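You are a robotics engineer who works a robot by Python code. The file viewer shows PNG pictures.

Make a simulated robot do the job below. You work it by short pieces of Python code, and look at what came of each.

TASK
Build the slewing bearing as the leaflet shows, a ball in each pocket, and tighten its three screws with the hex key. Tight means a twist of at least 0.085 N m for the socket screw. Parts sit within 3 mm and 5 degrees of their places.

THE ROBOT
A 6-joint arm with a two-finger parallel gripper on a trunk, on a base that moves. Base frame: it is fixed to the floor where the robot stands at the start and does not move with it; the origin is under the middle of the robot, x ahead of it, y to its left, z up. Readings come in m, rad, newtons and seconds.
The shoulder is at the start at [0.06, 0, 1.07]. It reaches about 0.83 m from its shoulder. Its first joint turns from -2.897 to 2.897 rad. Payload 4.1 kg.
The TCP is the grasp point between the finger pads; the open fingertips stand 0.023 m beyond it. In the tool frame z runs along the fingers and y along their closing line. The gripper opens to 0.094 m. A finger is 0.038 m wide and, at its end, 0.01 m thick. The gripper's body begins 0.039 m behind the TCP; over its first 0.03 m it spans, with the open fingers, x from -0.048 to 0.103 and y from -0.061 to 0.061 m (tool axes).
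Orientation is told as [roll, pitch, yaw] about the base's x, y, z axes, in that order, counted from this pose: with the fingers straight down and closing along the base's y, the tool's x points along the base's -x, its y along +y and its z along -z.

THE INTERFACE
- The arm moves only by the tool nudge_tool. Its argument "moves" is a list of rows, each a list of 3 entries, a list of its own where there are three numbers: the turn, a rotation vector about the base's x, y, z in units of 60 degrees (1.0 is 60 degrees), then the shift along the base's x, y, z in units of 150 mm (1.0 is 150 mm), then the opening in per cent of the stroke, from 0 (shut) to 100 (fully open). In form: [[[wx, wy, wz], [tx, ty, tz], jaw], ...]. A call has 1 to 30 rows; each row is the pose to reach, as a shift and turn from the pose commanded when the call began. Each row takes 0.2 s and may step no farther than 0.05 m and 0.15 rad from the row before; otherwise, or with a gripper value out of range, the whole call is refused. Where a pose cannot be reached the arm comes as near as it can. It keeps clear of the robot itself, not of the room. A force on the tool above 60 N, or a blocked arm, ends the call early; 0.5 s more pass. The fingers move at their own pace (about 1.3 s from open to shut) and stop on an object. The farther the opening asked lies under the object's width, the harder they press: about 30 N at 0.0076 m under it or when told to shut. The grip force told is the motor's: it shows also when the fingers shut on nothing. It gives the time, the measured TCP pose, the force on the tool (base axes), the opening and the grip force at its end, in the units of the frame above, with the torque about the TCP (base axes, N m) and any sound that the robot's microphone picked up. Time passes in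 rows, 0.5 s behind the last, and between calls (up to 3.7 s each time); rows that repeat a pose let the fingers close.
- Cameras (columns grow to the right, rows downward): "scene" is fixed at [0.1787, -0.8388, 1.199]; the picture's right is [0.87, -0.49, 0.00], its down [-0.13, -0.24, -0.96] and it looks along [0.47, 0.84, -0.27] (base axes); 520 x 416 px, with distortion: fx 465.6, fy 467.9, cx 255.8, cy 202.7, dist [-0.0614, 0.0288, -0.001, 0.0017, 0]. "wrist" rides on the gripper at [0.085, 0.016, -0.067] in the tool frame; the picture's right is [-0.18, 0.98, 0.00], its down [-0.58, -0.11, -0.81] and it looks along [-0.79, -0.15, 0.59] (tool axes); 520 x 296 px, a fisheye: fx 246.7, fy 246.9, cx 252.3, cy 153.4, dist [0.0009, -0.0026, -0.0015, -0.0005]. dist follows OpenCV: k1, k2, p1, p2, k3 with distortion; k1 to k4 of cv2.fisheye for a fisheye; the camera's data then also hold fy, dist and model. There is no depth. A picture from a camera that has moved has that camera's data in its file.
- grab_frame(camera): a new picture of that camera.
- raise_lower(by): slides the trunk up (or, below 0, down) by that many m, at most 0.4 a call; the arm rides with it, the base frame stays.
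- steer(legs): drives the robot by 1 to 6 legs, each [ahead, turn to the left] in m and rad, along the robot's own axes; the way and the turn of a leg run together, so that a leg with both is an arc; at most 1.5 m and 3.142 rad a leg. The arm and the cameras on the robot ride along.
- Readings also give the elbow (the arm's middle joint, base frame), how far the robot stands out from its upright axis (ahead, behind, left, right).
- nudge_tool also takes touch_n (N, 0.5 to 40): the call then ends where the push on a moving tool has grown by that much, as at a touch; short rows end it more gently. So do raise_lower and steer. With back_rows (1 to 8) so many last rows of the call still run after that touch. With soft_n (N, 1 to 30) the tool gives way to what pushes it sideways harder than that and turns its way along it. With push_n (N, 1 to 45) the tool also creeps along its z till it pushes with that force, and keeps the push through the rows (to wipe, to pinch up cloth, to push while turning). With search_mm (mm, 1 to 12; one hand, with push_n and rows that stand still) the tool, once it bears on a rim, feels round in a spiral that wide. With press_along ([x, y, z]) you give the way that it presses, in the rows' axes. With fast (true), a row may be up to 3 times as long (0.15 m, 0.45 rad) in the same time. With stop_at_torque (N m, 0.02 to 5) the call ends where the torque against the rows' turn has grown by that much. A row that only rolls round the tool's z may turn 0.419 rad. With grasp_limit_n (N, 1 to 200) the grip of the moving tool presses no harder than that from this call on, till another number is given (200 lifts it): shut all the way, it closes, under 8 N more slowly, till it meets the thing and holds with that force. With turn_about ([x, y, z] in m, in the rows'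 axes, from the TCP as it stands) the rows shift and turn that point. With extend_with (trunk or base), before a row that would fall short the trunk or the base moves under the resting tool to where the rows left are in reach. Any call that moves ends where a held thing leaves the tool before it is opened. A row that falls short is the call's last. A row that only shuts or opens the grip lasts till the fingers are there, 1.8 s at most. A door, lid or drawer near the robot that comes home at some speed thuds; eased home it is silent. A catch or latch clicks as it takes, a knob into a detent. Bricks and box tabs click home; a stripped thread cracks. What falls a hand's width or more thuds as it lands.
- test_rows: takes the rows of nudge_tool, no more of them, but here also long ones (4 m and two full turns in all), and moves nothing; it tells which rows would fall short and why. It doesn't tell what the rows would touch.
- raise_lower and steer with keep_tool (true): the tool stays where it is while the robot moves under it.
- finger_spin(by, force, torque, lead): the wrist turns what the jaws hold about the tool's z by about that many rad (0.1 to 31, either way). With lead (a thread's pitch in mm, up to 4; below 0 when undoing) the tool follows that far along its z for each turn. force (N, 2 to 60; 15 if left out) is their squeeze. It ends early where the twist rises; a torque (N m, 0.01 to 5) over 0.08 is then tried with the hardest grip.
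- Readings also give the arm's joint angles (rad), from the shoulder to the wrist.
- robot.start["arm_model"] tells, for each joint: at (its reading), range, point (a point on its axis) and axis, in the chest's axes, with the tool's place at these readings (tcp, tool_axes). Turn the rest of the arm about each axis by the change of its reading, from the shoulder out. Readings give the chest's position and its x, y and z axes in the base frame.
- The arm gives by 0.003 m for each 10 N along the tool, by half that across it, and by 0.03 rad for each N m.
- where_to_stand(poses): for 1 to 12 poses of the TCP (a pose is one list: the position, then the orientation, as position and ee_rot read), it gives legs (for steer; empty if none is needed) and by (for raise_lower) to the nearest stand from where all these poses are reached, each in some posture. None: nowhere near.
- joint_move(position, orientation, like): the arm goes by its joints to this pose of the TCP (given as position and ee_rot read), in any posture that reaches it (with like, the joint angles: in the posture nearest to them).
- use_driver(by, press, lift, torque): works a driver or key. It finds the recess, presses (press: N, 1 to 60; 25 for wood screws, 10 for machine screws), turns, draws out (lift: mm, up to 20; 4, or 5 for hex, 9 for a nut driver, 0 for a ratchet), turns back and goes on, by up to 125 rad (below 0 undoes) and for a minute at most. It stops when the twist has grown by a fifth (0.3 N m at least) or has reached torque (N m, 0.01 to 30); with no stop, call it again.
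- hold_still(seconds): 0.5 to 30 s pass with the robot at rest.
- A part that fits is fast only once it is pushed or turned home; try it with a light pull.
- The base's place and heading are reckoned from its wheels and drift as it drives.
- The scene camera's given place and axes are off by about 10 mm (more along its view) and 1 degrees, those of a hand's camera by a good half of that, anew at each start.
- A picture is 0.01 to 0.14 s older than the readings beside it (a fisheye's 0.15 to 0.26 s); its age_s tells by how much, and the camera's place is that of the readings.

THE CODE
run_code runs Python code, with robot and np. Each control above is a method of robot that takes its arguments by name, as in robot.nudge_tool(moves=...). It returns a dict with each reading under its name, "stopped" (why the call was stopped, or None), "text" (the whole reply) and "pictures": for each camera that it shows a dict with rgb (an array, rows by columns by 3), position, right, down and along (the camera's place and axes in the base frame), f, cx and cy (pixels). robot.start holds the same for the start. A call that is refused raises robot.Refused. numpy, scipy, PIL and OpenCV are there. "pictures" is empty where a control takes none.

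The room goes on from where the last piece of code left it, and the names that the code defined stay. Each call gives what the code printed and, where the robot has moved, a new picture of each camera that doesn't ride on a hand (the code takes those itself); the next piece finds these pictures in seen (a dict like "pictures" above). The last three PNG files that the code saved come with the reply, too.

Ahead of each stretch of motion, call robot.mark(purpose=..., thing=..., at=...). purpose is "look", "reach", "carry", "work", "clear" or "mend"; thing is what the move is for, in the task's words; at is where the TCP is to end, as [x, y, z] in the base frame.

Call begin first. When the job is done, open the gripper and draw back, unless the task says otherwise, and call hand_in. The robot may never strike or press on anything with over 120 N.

Request:
begin()

```text
The code runs in /workdir/runs/start0.
time_s: 0.0
position: [0.3428, -0.2581, 1.1965]
ee_rot: [0.0, 0.0, -0.001]
wrist_force: [0.0, -0.1, 0.0]
ft_torque: [0.0, 0.01, -0.02]
opening: 0.094
gripper_force: 0.0
joint angles: [0.738, 0.028, 0.0, 1.67, 0.0, 1.443, -0.738]
elbow: [0.0916, -0.0298, 1.3783]
trunk travel left (down, up): [-0.5, 0.09]
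robot x, y, heading: [0.0038, 0.002, 0.004]
stands out: [0.396, 0.255, 0.271, 0.319]
chest position: [-0.0002, -0.0002, 1.0697]
chest axes: [[1.0, 0.0, 0.0], [0.0, 1.0, 0.0], [0.0, 0.0, 1.0]]
at 0 s; pictures: scene
```

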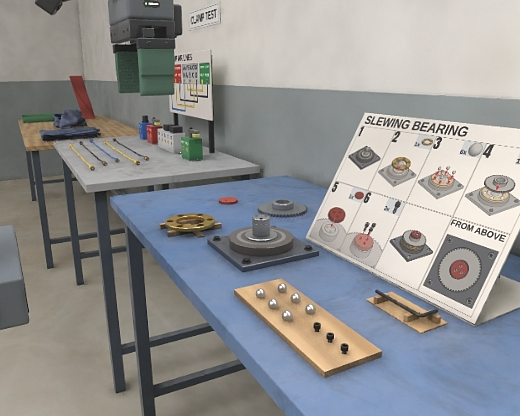

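```python
from PIL import Image
import cv2
print(robot.start.keys())
for k,v in robot.start.items():
    if k not in('pictures','text'): print(k,v)
print([m for m in dir(robot) if not m.startswith('_')])
s=robot.grab_frame(camera='scene'); w=robot.grab_frame(camera='wrist')
print(s['text']); print(w['text'])
S=s['pictures']['scene']; W=w['pictures']['wrist']
print({k:v for k,v in S.items() if k!='rgb'});print({k:v for k,v in W.items() if k!='rgb'})
def crop(P,box,sc,name):
    im=Image.fromarray(P['rgb'] if isinstance(P,dict) else P).crop(box); im=im.resize((int(im.width*sc),int(im.height*sc)),Image.LANCZOS); im.save(name)
crop(S,(300,105,520,330),5,'a.png')
crop(S,(140,180,460,390),4,'b.png')
crop(W,(0,0,520,296),2,'c.png')
```

```text
dict_keys(['stopped', 'text', 'time_s', 'position', 'ee_rot', 'wrist_force', 'ft_torque', 'opening', 'gripper_force', 'joint angles', 'elbow', 'trunk travel left (down, up)', 'robot x, y, heading', 'stands out', 'chest position', 'chest axes', 'pictures', 'arm_model'])
stopped None
time_s 0.0
position [0.3428, -0.2581, 1.1965]
ee_rot [0.0, 0.0, -0.001]
wrist_force [0.0, -0.1, 0.0]
ft_torque [0.0, 0.01, -0.02]
opening 0.094
gripper_force 0.0
joint angles [0.738, 0.028, 0.0, 1.67, 0.0, 1.443, -0.738]
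elbow [0.0916, -0.0298, 1.3783]
trunk travel left (down, up) [-0.5, 0.09]
robot x, y, heading [0.0038, 0.002, 0.004]
stands out [0.396, 0.255, 0.271, 0.319]
chest position [-0.0002, -0.0002, 1.0697]
chest axes [[1.0, 0.0, 0.0], [0.0, 1.0, 0.0], [0.0, 0.0, 1.0]]
arm_model {'at': [0.73897, 0.02793, 0.0, 1.66993, 0.0, 1.44356, -0.73897], 'range': [[-2.86234, 2.86234], [-1.46608, 2.05949], [0.0, 0.0], [0.03491, 2.56563], [-2.86234, 2.86234], [-2.00713, 2.00713], [-3.00197, 3.00197]], 'point': [[0.06, 0.0, -0.1608], [0.06, 0.0, 0.0001], [0.062, -0.0018, 0.0937], [0.0932, -0.0303, 0.3111], [0.1757, -0.1054, 0.3334], [0.3436, -0.2584, 0.3043], [0.3436, -0.2584, 0.2343]], 'axis': [[0.0, 0.0, -1.0], [0.6735, 0.7392, 0.0], [0.0, 0.0, 0.0], [0.6735, 0.7392, 0.0], [0.7332, -0.668, -0.1268], [0.6735, 0.7392, 0.0], [0.0, -0.0001, -1.0]], 'slides': [False, False, False, False, False, False, False], 'tcp': [0.3436, -0.2584, 0.1273], 'tool_axes': [[-1.0, 0.0, 0.0], [0.0, 1.0, -0.0001], [0.0, -0.0001, -1.0]]}
['Refused', 'start']
taken
taken
{'position': array([ 0.1787, -0.8388,  1.199 ]), 'right': array([ 0.8707, -0.4919,  0.    ]), 'down': array([-0.1332, -0.2358, -0.9626]), 'along': array([ 0.4735,  0.8381, -0.2709]), 'f': 465.6, 'cx': 255.8, 'cy': 202.7, 'fy': 467.9, 'dist': array([-0.0614,  0.0288, -0.001 ,  0.0017,  0.    ]), 'model': 'radial', 'age_s': 0.028}
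{'position': array([ 0.2594, -0.2426,  1.264 ]), 'right': array([ 0.1833,  0.9831, -0.0013]), 'down': array([ 0.582 , -0.1075,  0.8059]), 'along': array([ 0.7922, -0.1484, -0.5919]), 'f': 246.7, 'cx': 252.3, 'cy': 153.4, 'fy': 246.9, 'dist': array([ 0.0009, -0.0026, -0.0015, -0.0005]), 'model': 'fisheye', 'age_s': 0.198}
at 0 s; pictures: a.png, b.png, c.png
```

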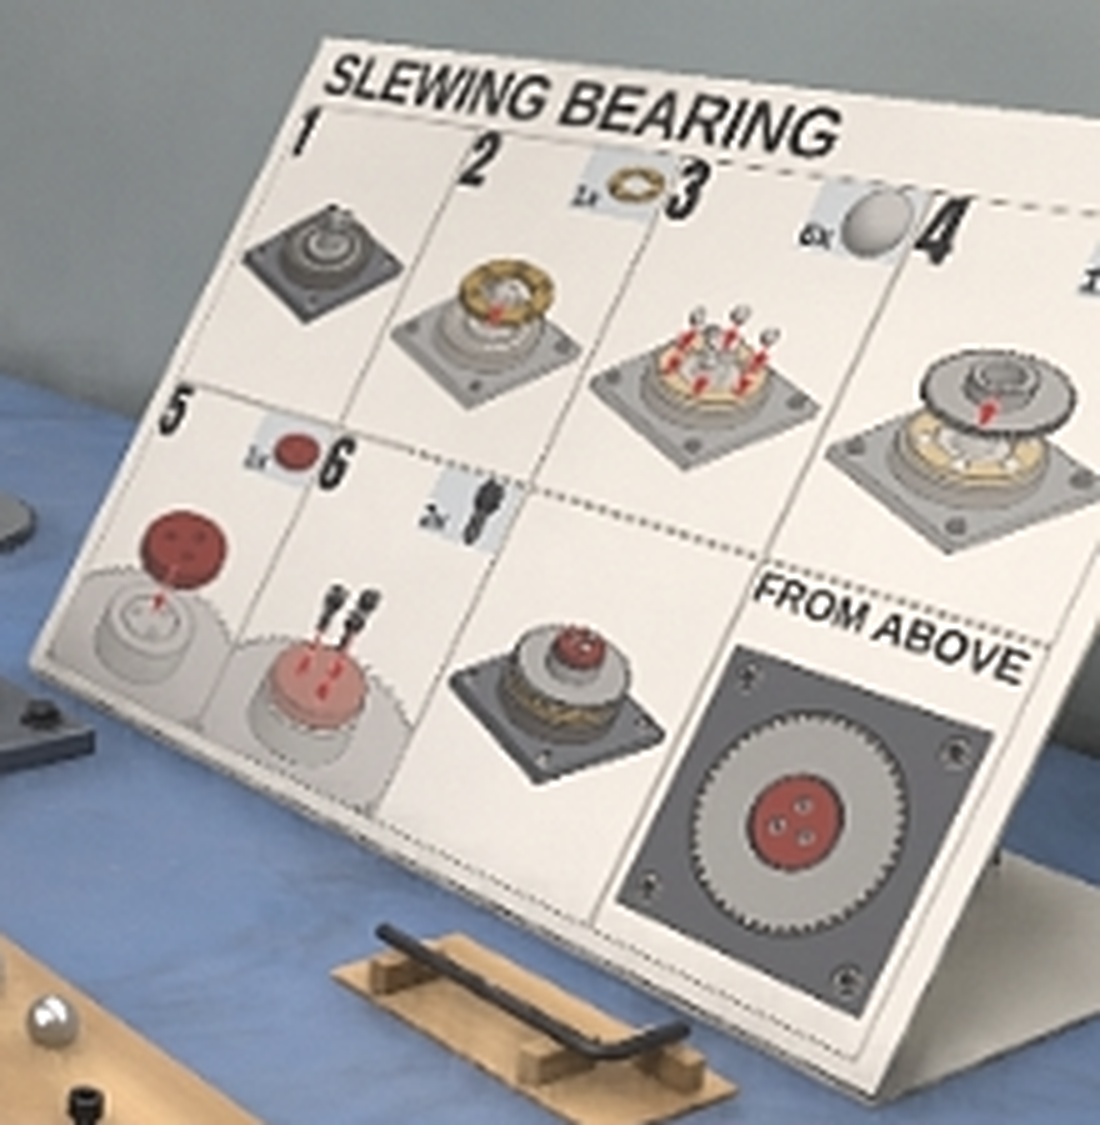

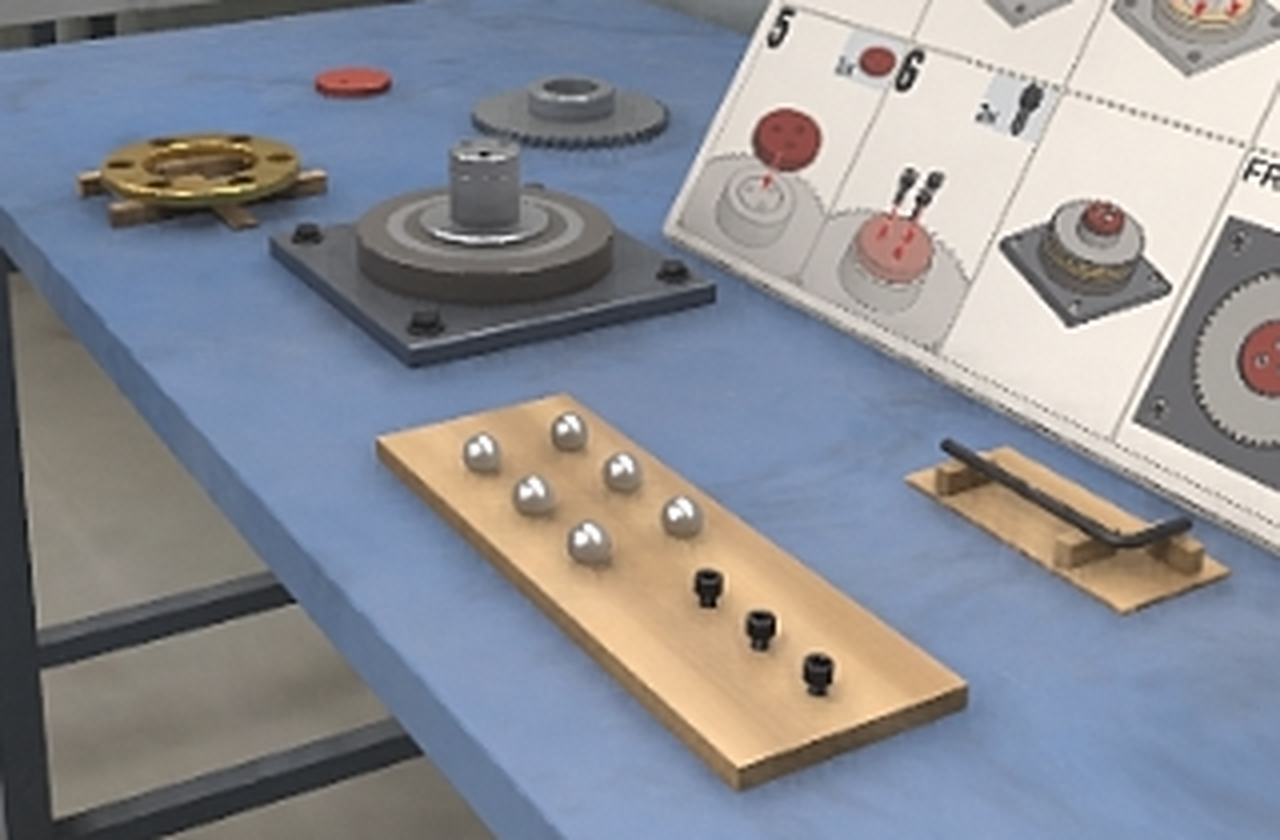

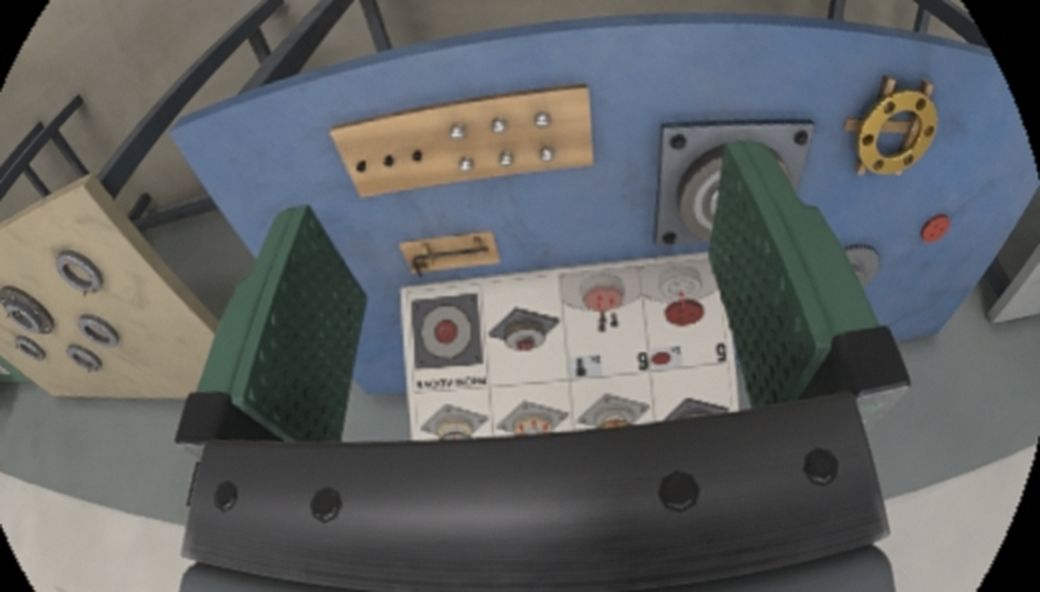

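```python
from scipy.spatial.transform import Rotation as Rot
from scipy.optimize import least_squares
np.set_printoptions(precision=4,suppress=True,linewidth=150)
def Kof(P): return np.array([[P['f'],0,P['cx']],[0,P['fy'],P['cy']],[0,0,1.]])
def Rc(P):
    M=np.array([P['right'],P['down'],P['along']]).T
    u,_,vt=np.linalg.svd(M); return u@vt
def ray(P,uv):
    uv=np.array(uv,float).reshape(-1,1,2)
    if P['model']=='fisheye': n=cv2.fisheye.undistortPoints(uv,Kof(P),np.array(P['dist'],float))
    else: n=cv2.undistortPoints(uv,Kof(P),np.array(P['dist'],float))
    d=np.c_[n.reshape(-1,2),np.ones(len(n))]@Rc(P).T
    d/=np.linalg.norm(d,axis=1)[:,None]
    return d[0] if len(d)==1 else d
def proj(P,X):
    X=np.array(X,float); one=X.ndim==1
    c=(X.reshape(-1,3)-P['position'])@Rc(P)
    if P['model']=='fisheye':
        r=np.hypot(c[:,0],c[:,1]); th=np.arctan2(r,c[:,2]); k=P['dist']
        td=th*(1+k[0]*th**2+k[1]*th**4+k[2]*th**6+k[3]*th**8)
        s=td/np.maximum(r,1e-12)
        uv=np.c_[P['f']*c[:,0]*s+P['cx'],P['fy']*c[:,1]*s+P['cy']]
    else:
        uv=cv2.projectPoints(c,np.zeros(3),np.zeros(3),Kof(P),np.array(P['dist'],float))[0].reshape(-1,2)
    return uv[0] if one else uv
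def onz(P,uv,z):
    d=ray(P,uv); 
    if d.ndim==1: return P['position']+d*(z-P['position'][2])/d[2]
    return P['position']+d*((z-P['position'][2])/d[:,2])[:,None]
def tri(obs):
    A=np.zeros((3,3));b=np.zeros(3)
    for P,uv in obs:
        d=ray(P,uv);M=np.eye(3)-np.outer(d,d);A+=M;b+=M@P['position']
    X=np.linalg.solve(A,b)
    return X,[np.round(proj(P,X)-uv,1) for P,uv in obs]
from PIL import ImageDraw
def zoom(P,box,sc,name,pts=None,grid=10,gain=1.0,gamma=1.0):
    a=P['rgb'] if isinstance(P,dict) else P
    a=np.clip(255*(a/255.*gain)**gamma,0,255).astype(np.uint8)
    im=Image.fromarray(a).crop(box); im=im.resize((int(im.width*sc),int(im.height*sc)),Image.BICUBIC)
    d=ImageDraw.Draw(im)
    f=lambda u,v:((u-box[0]+.5)*sc,(v-box[1]+.5)*sc)
    if grid:
        for u in range((box[0]//grid+1)*grid,box[2],grid):
            x,_=f(u,0); d.line([(x,0),(x,8)],fill=(255,255,0)); d.text((x+2,8),str(u),fill=(255,255,0))
        for v in range((box[1]//grid+1)*grid,box[3],grid):
            _,y=f(0,v); d.line([(0,y),(8,y)],fill=(255,255,0)); d.text((10,y-5),str(v),fill=(255,255,0))
    if pts is not None:
        for p in np.array(pts).reshape(-1,2):
            x,y=f(*p); d.ellipse([x-1.5,y-1.5,x+1.5,y+1.5],fill=(255,0,255))
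    if name: im.save(name)
    return im
S0,W0=S,W
zoom(S0,(150,185,330,280),7,'a.png')
zoom(W0,(320,25,490,160),7,'b.png')
zoom(W0,(155,30,310,145),8,'c.png')
```

```text
at 0 s; pictures: a.png, b.png, c.png
```

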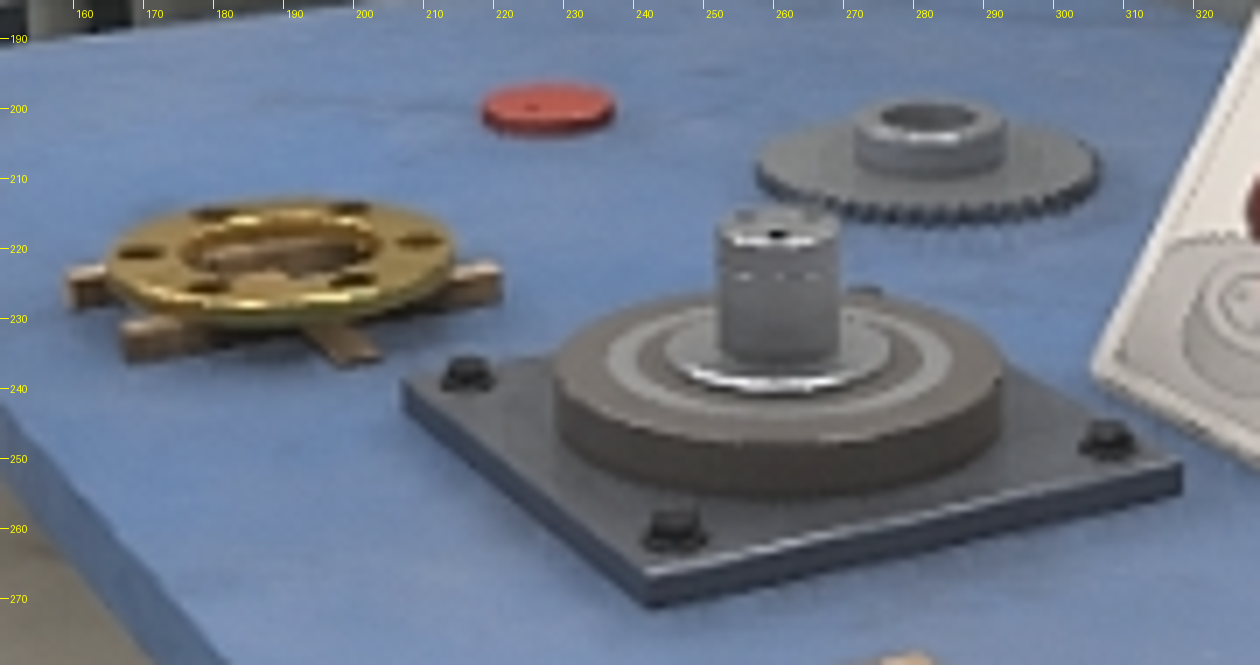

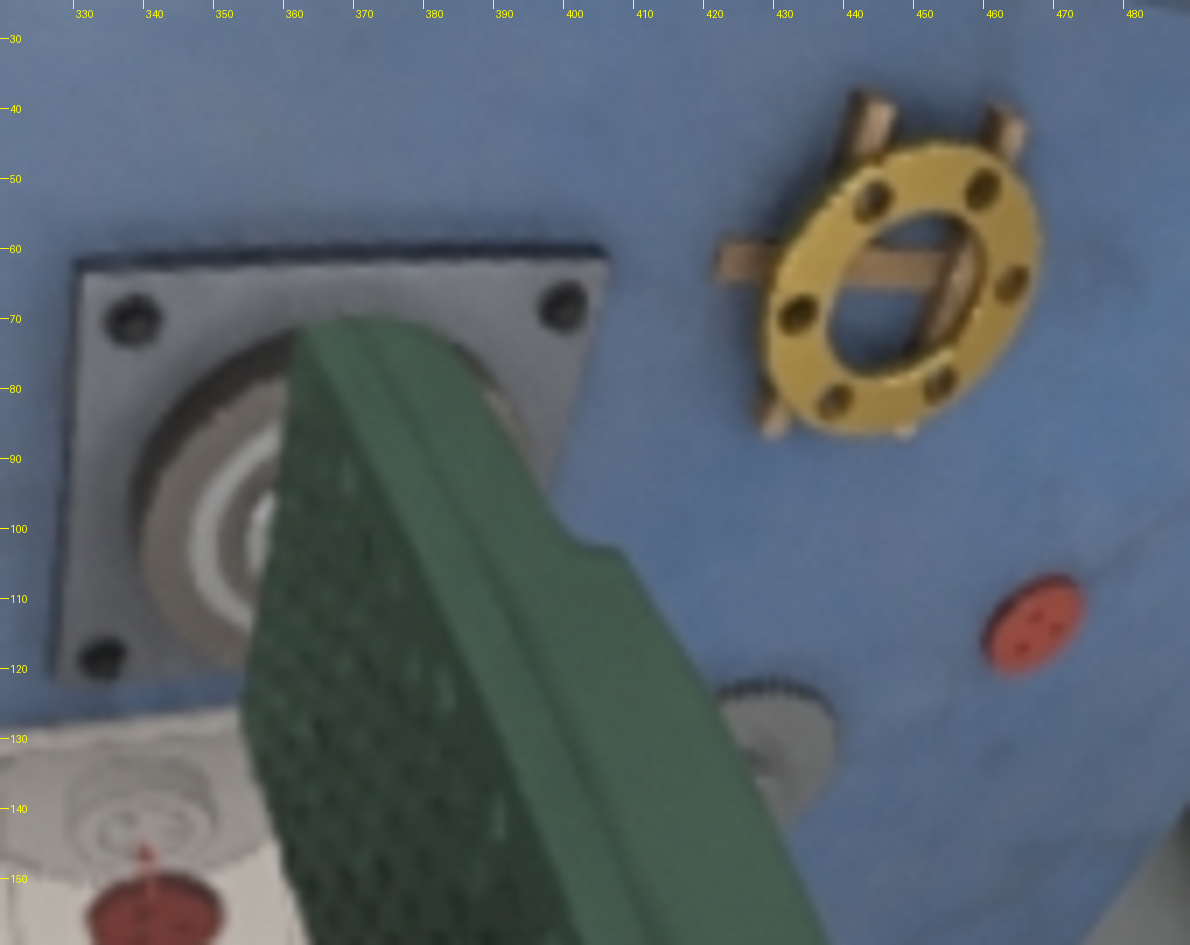

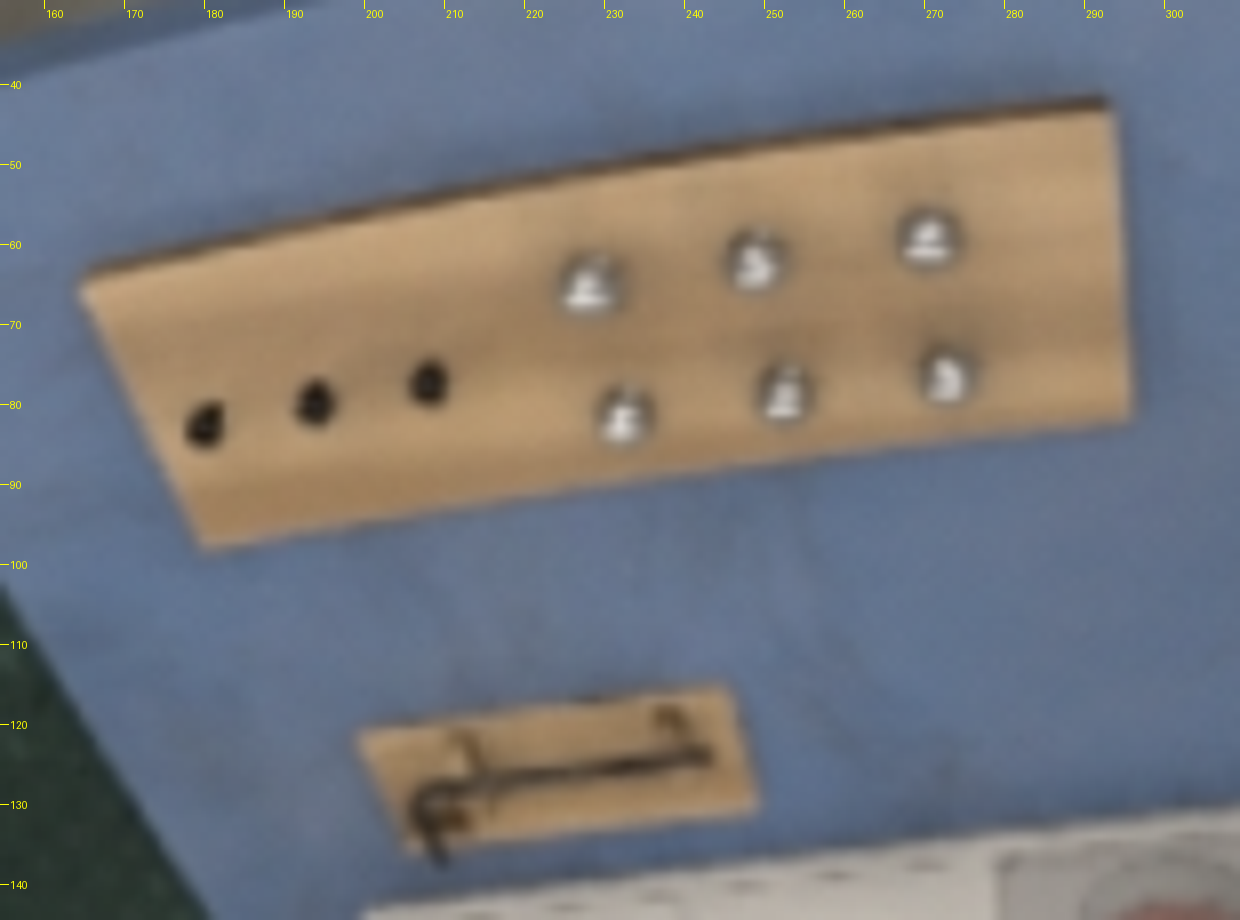

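```python
zoom(S0,(228,272,390,384),7,'a.png')
zoom(S0,(360,280,455,340),12,'b.png')
pairs={
'plate_fr':((242.6,266.3),(331,63.5)),
'plate_fl':((207,238.8),(406.3,61.5)),
'plate_br':((318.5,250.8),(328,122)),
'bolt_fr':((246,258.5),(338.5,70.7)),
'bolt_fl':((216.2,236.5),(400.3,68.8)),
'bolt_br':((307.7,246),(334.3,119)),
'cap':((228,199.5),(467.5,114)),
'cage':((189.7,221),(448.5,66)),
'b1':((260.3,293),(270.5,59.3)),
'b2':((273,303.4),(249,62)),
'b3':((287.3,315.2),(228.2,65)),
'b4':((282,287.5),(272.8,76.7)),
'b5':((295.3,297.5),(252.6,78.8)),
'b6':((310.2,309),(232.6,81.3)),
's1':((317,325),(208,77.5)),
's2':((330,335.5),(193.8,80)),
's3':((344.3,346.5),(180,83)),
'tray_fl':((234,289.5),(293.6,43.3)),
'tray_fr':((324.7,372),(164.5,65.5)),
'tray_br':((381.6,351.3),(179.7,98.3)),
'tray_bl':((280,278),(296,82)),
'key_long':((376,290.5),(243.5,123.8)),
'key_short':((437,310.3),(209.8,137.3)),
'key_bend':((420,315),(206.5,129)),
}
for k,(a,b) in pairs.items():
    X,e=tri([(S0,a),(W0,b)]); print(k,X,e)
```

```text
plate_fr [ 0.5445 -0.1371  0.8538] [array([-1.3,  0.9]), array([-0.1,  1.4])]
plate_fl [0.5503 0.0388 0.8502] [array([-1.1,  0.7]), array([-0.1,  1.3])]
plate_br [ 0.7196 -0.1367  0.8505] [array([-0.5,  0.6]), array([-0. ,  0.6])]
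bolt_fr [ 0.5593 -0.1225  0.8607] [array([-1.4,  1. ]), array([-0.1,  1.5])]
bolt_fl [0.5647 0.0227 0.8577] [array([-1.2,  0.9]), array([-0.2,  1.5])]
bolt_br [ 0.7016 -0.1235  0.8596] [array([-0.7,  0.7]), array([-0.1,  0.8])]
cap [0.7542 0.35   0.836 ] [array([-0.7,  0.6]), array([-0.1,  0.8])]
cage [0.56   0.1645 0.8532] [array([-1.2,  0.7]), array([-0.2,  1.4])]
b1 [ 0.5145 -0.2557  0.8598] [array([-1. ,  0.7]), array([-0.,  1.])]
b2 [ 0.513  -0.2968  0.8607] [array([-1. ,  0.8]), array([-0.,  1.])]
b3 [ 0.5122 -0.3374  0.8606] [array([-1.2,  0.9]), array([-0. ,  1.1])]
b4 [ 0.5554 -0.2567  0.8603] [array([-0.6,  0.5]), array([-0. ,  0.7])]
b5 [ 0.5537 -0.2974  0.8607] [array([-0.8,  0.7]), array([-0. ,  0.8])]
b6 [ 0.5525 -0.3384  0.8604] [array([-0.9,  0.8]), array([-0. ,  0.8])]
s1 [ 0.5308 -0.384   0.8631] [array([-1.1,  0.9]), array([-0. ,  0.9])]
s2 [ 0.5297 -0.4143  0.8633] [array([-1. ,  0.9]), array([-0. ,  0.9])]
s3 [ 0.5289 -0.4449  0.8643] [array([-0.8,  0.7]), array([-0. ,  0.7])]
tray_fl [ 0.4909 -0.2085  0.8512] [array([-1.2,  0.8]), array([-0. ,  1.2])]
tray_fr [ 0.4838 -0.4642  0.855 ] [array([-0.7,  0.5]), array([0. , 0.5])]
tray_br [ 0.5742 -0.4664  0.8552] [array([-0.3,  0.2]), array([-0. ,  0.2])]
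tray_bl [ 0.5812 -0.2107  0.853 ] [array([-0.4,  0.4]), array([-0. ,  0.5])]
key_long [ 0.6796 -0.3429  0.8612] [array([-0.6,  0.6]), array([-0. ,  0.6])]
key_short [ 0.7109 -0.438   0.8621] [array([-0.5,  0.6]), array([-0. ,  0.4])]
key_bend [ 0.6777 -0.4356  0.8629] [array([-0.4,  0.4]), array([-0. ,  0.3])]
at 0 s; pictures: a.png, b.png
```

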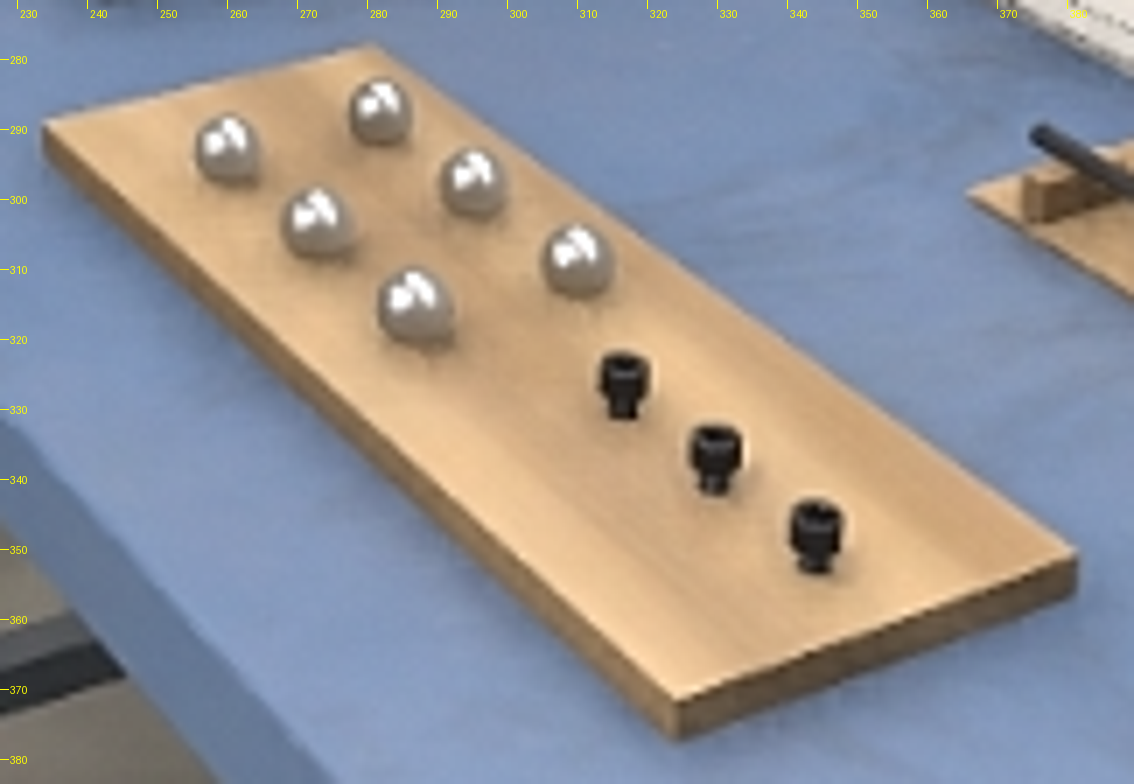

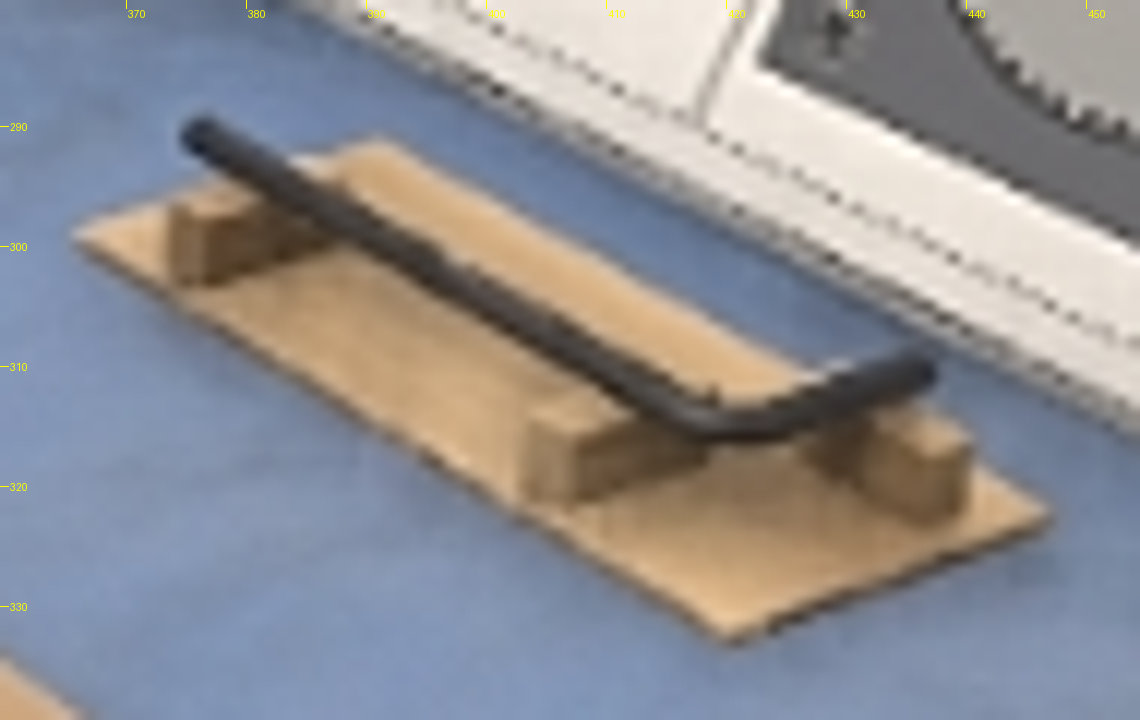

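```python
zoom(S0,(95,0,195,105),9,'a.png',gamma=0.8)
zt=0.841
for n,uv in dict(fl=(109.5,197),f2=(160,239),f3=(240,360),f4=(288,415),bl=(285,174)).items(): print('S',n,onz(S0,uv,zt))
for n,uv in dict(fr=(87,65),f2=(200,26),f3=(300,14),f4=(440,14),r2=(135,140),br=(182,196),bl=(468,166)).items(): print('W',n,onz(W0,uv,zt))
print('leaflet',tri([(S0,(474,325)),(W0,(200.5,144))]), onz(S0,(306,238),zt), onz(S0,(474,325),zt))
print('gear',onz(S0,(282.3,209),zt+0.006), onz(W0,(424,137),zt+.006))
zoom(S0,(0,200,260,416),4,'b.png')
poses=[[0.56,0.165,0.87,0,0,0],[0.635,-0.05,0.88,0,0,0],[0.754,0.35,0.865,0,0,0],[0.76,0.19,0.87,0,0,0],[0.68,-0.39,0.88,0,0,1.57],[0.53,-0.445,0.88,0,0,0],[0.635,-0.05,1.02,0,0,0]]
print(robot.where_to_stand(poses=poses)['text'])
```

```text
S fl [0.4543 0.5381 0.841 ]
S f2 [0.4718 0.1149 0.841 ]
S f3 [ 0.4176 -0.374   0.841 ]
S f4 [ 0.416  -0.4898  0.841 ]
S bl [1.0851 0.55   0.841 ]
W fr [ 0.4272 -0.6535  0.841 ]
W f2 [ 0.4246 -0.3705  0.841 ]
W f3 [ 0.434  -0.1904  0.841 ]
W f4 [0.4309 0.1069 0.841 ]
W r2 [ 0.6988 -0.6723  0.841 ]
W br [ 1.0563 -0.6765  0.841 ]
W bl [1.0891 0.5647 0.841 ]
leaflet (array([ 0.7458, -0.4782,  0.8489]), [array([ 0.2, -0.2]), array([ 0. , -0.1])]) [ 0.7595 -0.0393  0.841 ] [ 0.7579 -0.4704  0.841 ]
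gear [0.8252 0.162  0.847 ] [0.8298 0.1909 0.847 ]
legs: [[0.225, 0.0]]
by: 0.0
at 0 s; pictures: scene, a.png, b.png
```

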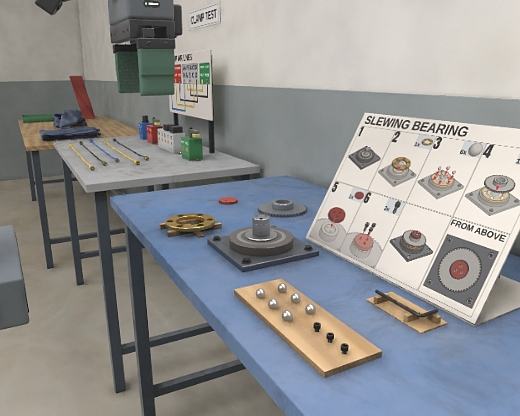

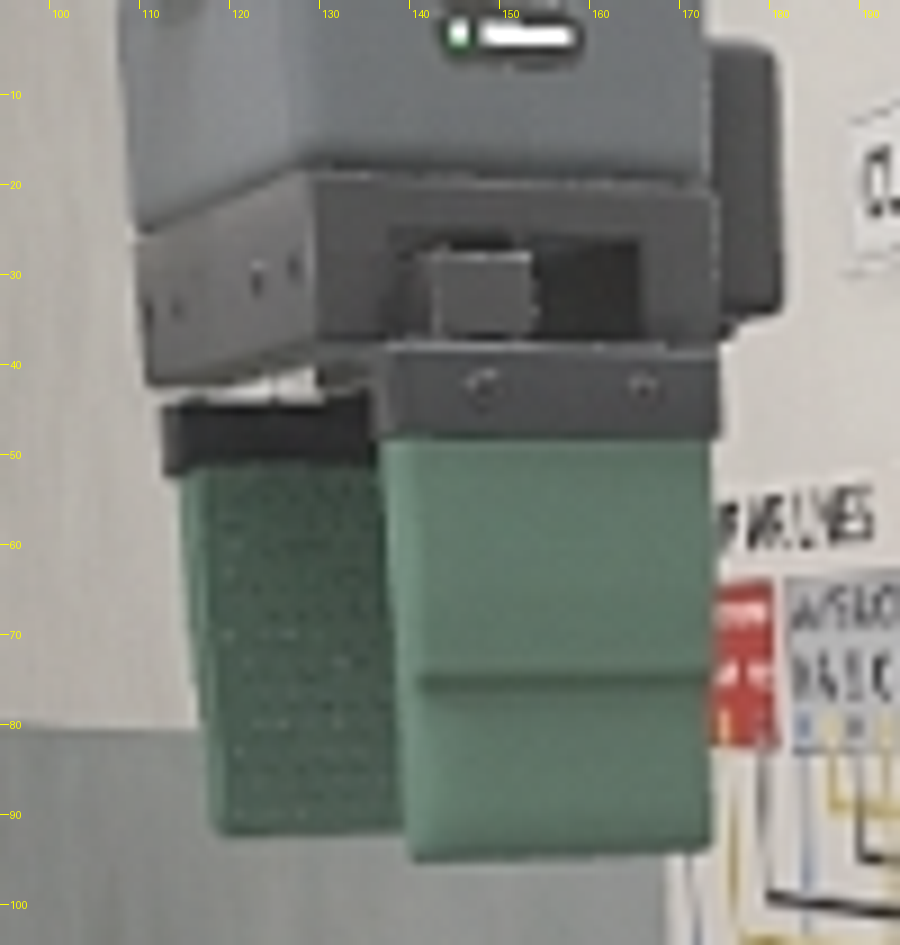

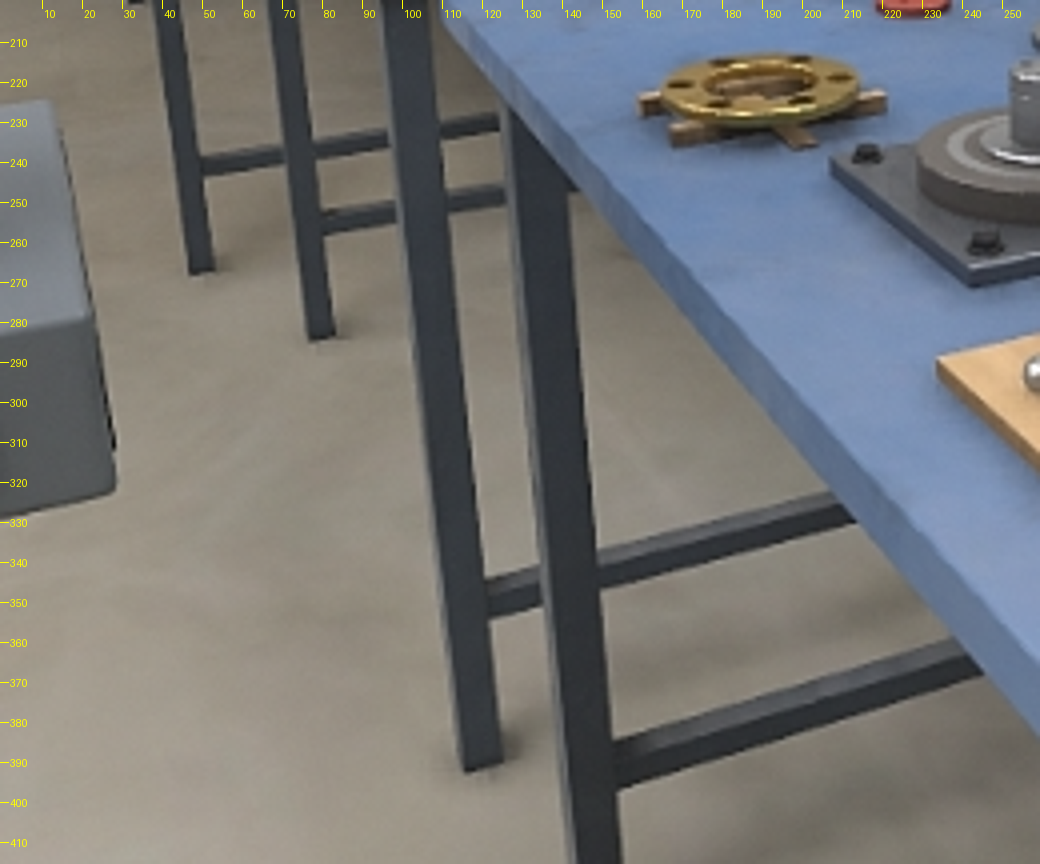

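```python
def f(p):
    x,h,z,z2=p
    return np.r_[proj(S0,[x,-h,z])-(22,279),proj(S0,[x,h,z])-(12.5,225),proj(S0,[x,-h,z2])-(28.5,322)]
r=least_squares(f,[0.15,0.15,0.9,0.8]); print(r.x,r.fun)
```

```text
[0.1824 0.1411 0.9128 0.843 ] [-0.2176  0.0361  0.1876 -0.031   0.0817 -0.0131]
at 0 s; pictures: none, as the robot has not moved
```

```python
robot.mark(purpose='reach',thing='cage',at=[0.533,-0.258,1.197])
r=robot.steer(legs=[[0.19,0.0]])
print(r['text'])
views=[]
def snap(cam='wrist',tag=''):
    g=robot.grab_frame(camera=cam); P=g['pictures'][cam]; P['tag']=tag
    P['tcp']=np.array(last['position']); P['rot']=np.array(last['ee_rot']); P['open']=last['opening']
    if cam=='wrist': views.append(P)
    return P
W0['tcp']=np.array(robot.start['position']);W0['rot']=np.array(robot.start['ee_rot']);views.append(W0)
last=r
W1=snap(); print({k:v for k,v in W1.items() if k!='rgb'})
zoom(W1,(0,0,520,296),2.5,'a.png',grid=20)
```

```text
time_s: 1.6
position: [0.5375, -0.2568, 1.1976]
ee_rot: [0.0, 0.0, 0.006]
wrist_force: [-1.0, 0.2, 0.8]
ft_torque: [0.0, 0.01, 0.02]
opening: 0.094
gripper_force: 0.1
joint angles: [0.738, 0.028, 0.0, 1.67, 0.0, 1.443, -0.738]
elbow: [0.2858, -0.0291, 1.3825]
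trunk travel left (down, up): [-0.5, 0.09]
robot x, y, heading: [0.1927, 0.0004, 0.007]
stands out: [0.396, 0.255, 0.271, 0.319]
chest position: [0.1917, 0.0004, 1.0695]
chest axes: [[1.0, 0.0052, 0.0005], [-0.0052, 1.0, 0.0], [-0.0005, 0.0, 1.0]]
{'position': array([ 0.4527, -0.2406,  1.2642]), 'right': array([ 0.1798,  0.9837, -0.0017]), 'down': array([ 0.582 , -0.105 ,  0.8064]), 'along': array([ 0.793 , -0.1461, -0.5914]), 'f': 246.7, 'cx': 252.3, 'cy': 153.4, 'fy': 246.9, 'dist': array([ 0.0009, -0.0026, -0.0015, -0.0005]), 'model': 'fisheye', 'age_s': 0.197, 'tag': '', 'tcp': array([ 0.5375, -0.2568,  1.1976]), 'rot': array([0.   , 0.   , 0.006]), 'open': 0.094}
at 2 s; pictures: scene, a.png
```

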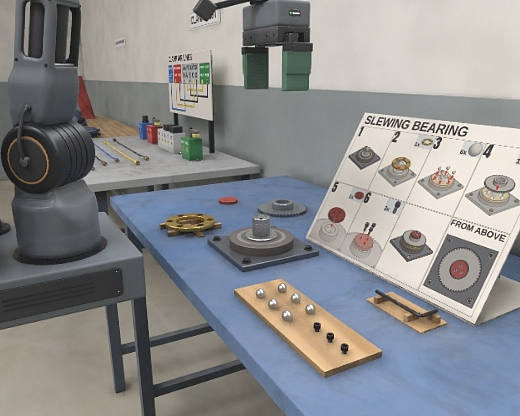

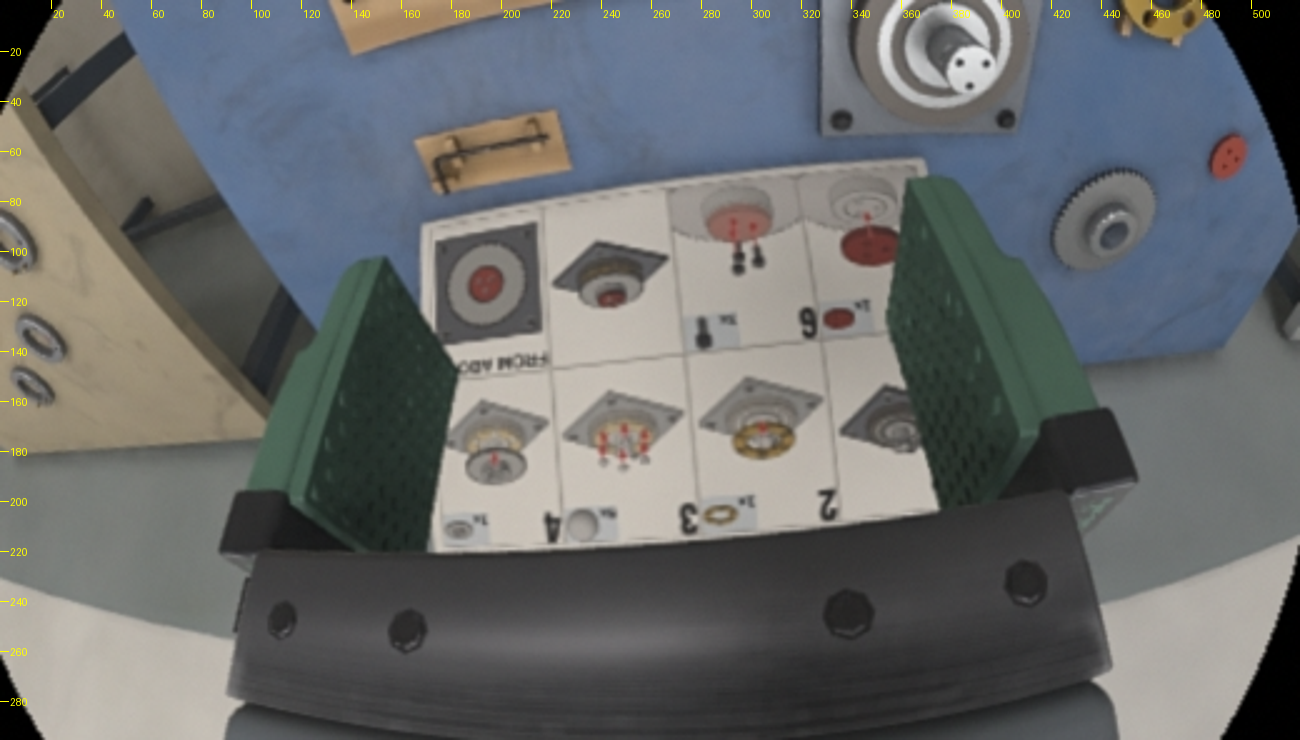

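```python
im=zoom(W1,(160,60,380,225),6,None,grid=0).rotate(180); im.save('a.png')
zoom(W1,(320,0,520,120),6.5,'b.png')
S1=snap('scene')
zoom(S1,(150,0,330,110),7,'c.png')
g=robot.grab_frame(camera='wrist'); print({k:v for k,v in g.items() if k!='pictures'}); print(g['pictures']['wrist']['position'])
```

```text
{'stopped': None, 'text': 'taken', 'taken': ''}
[ 0.4527 -0.2406  1.2642]
at 2 s; pictures: a.png, b.png, c.png
```

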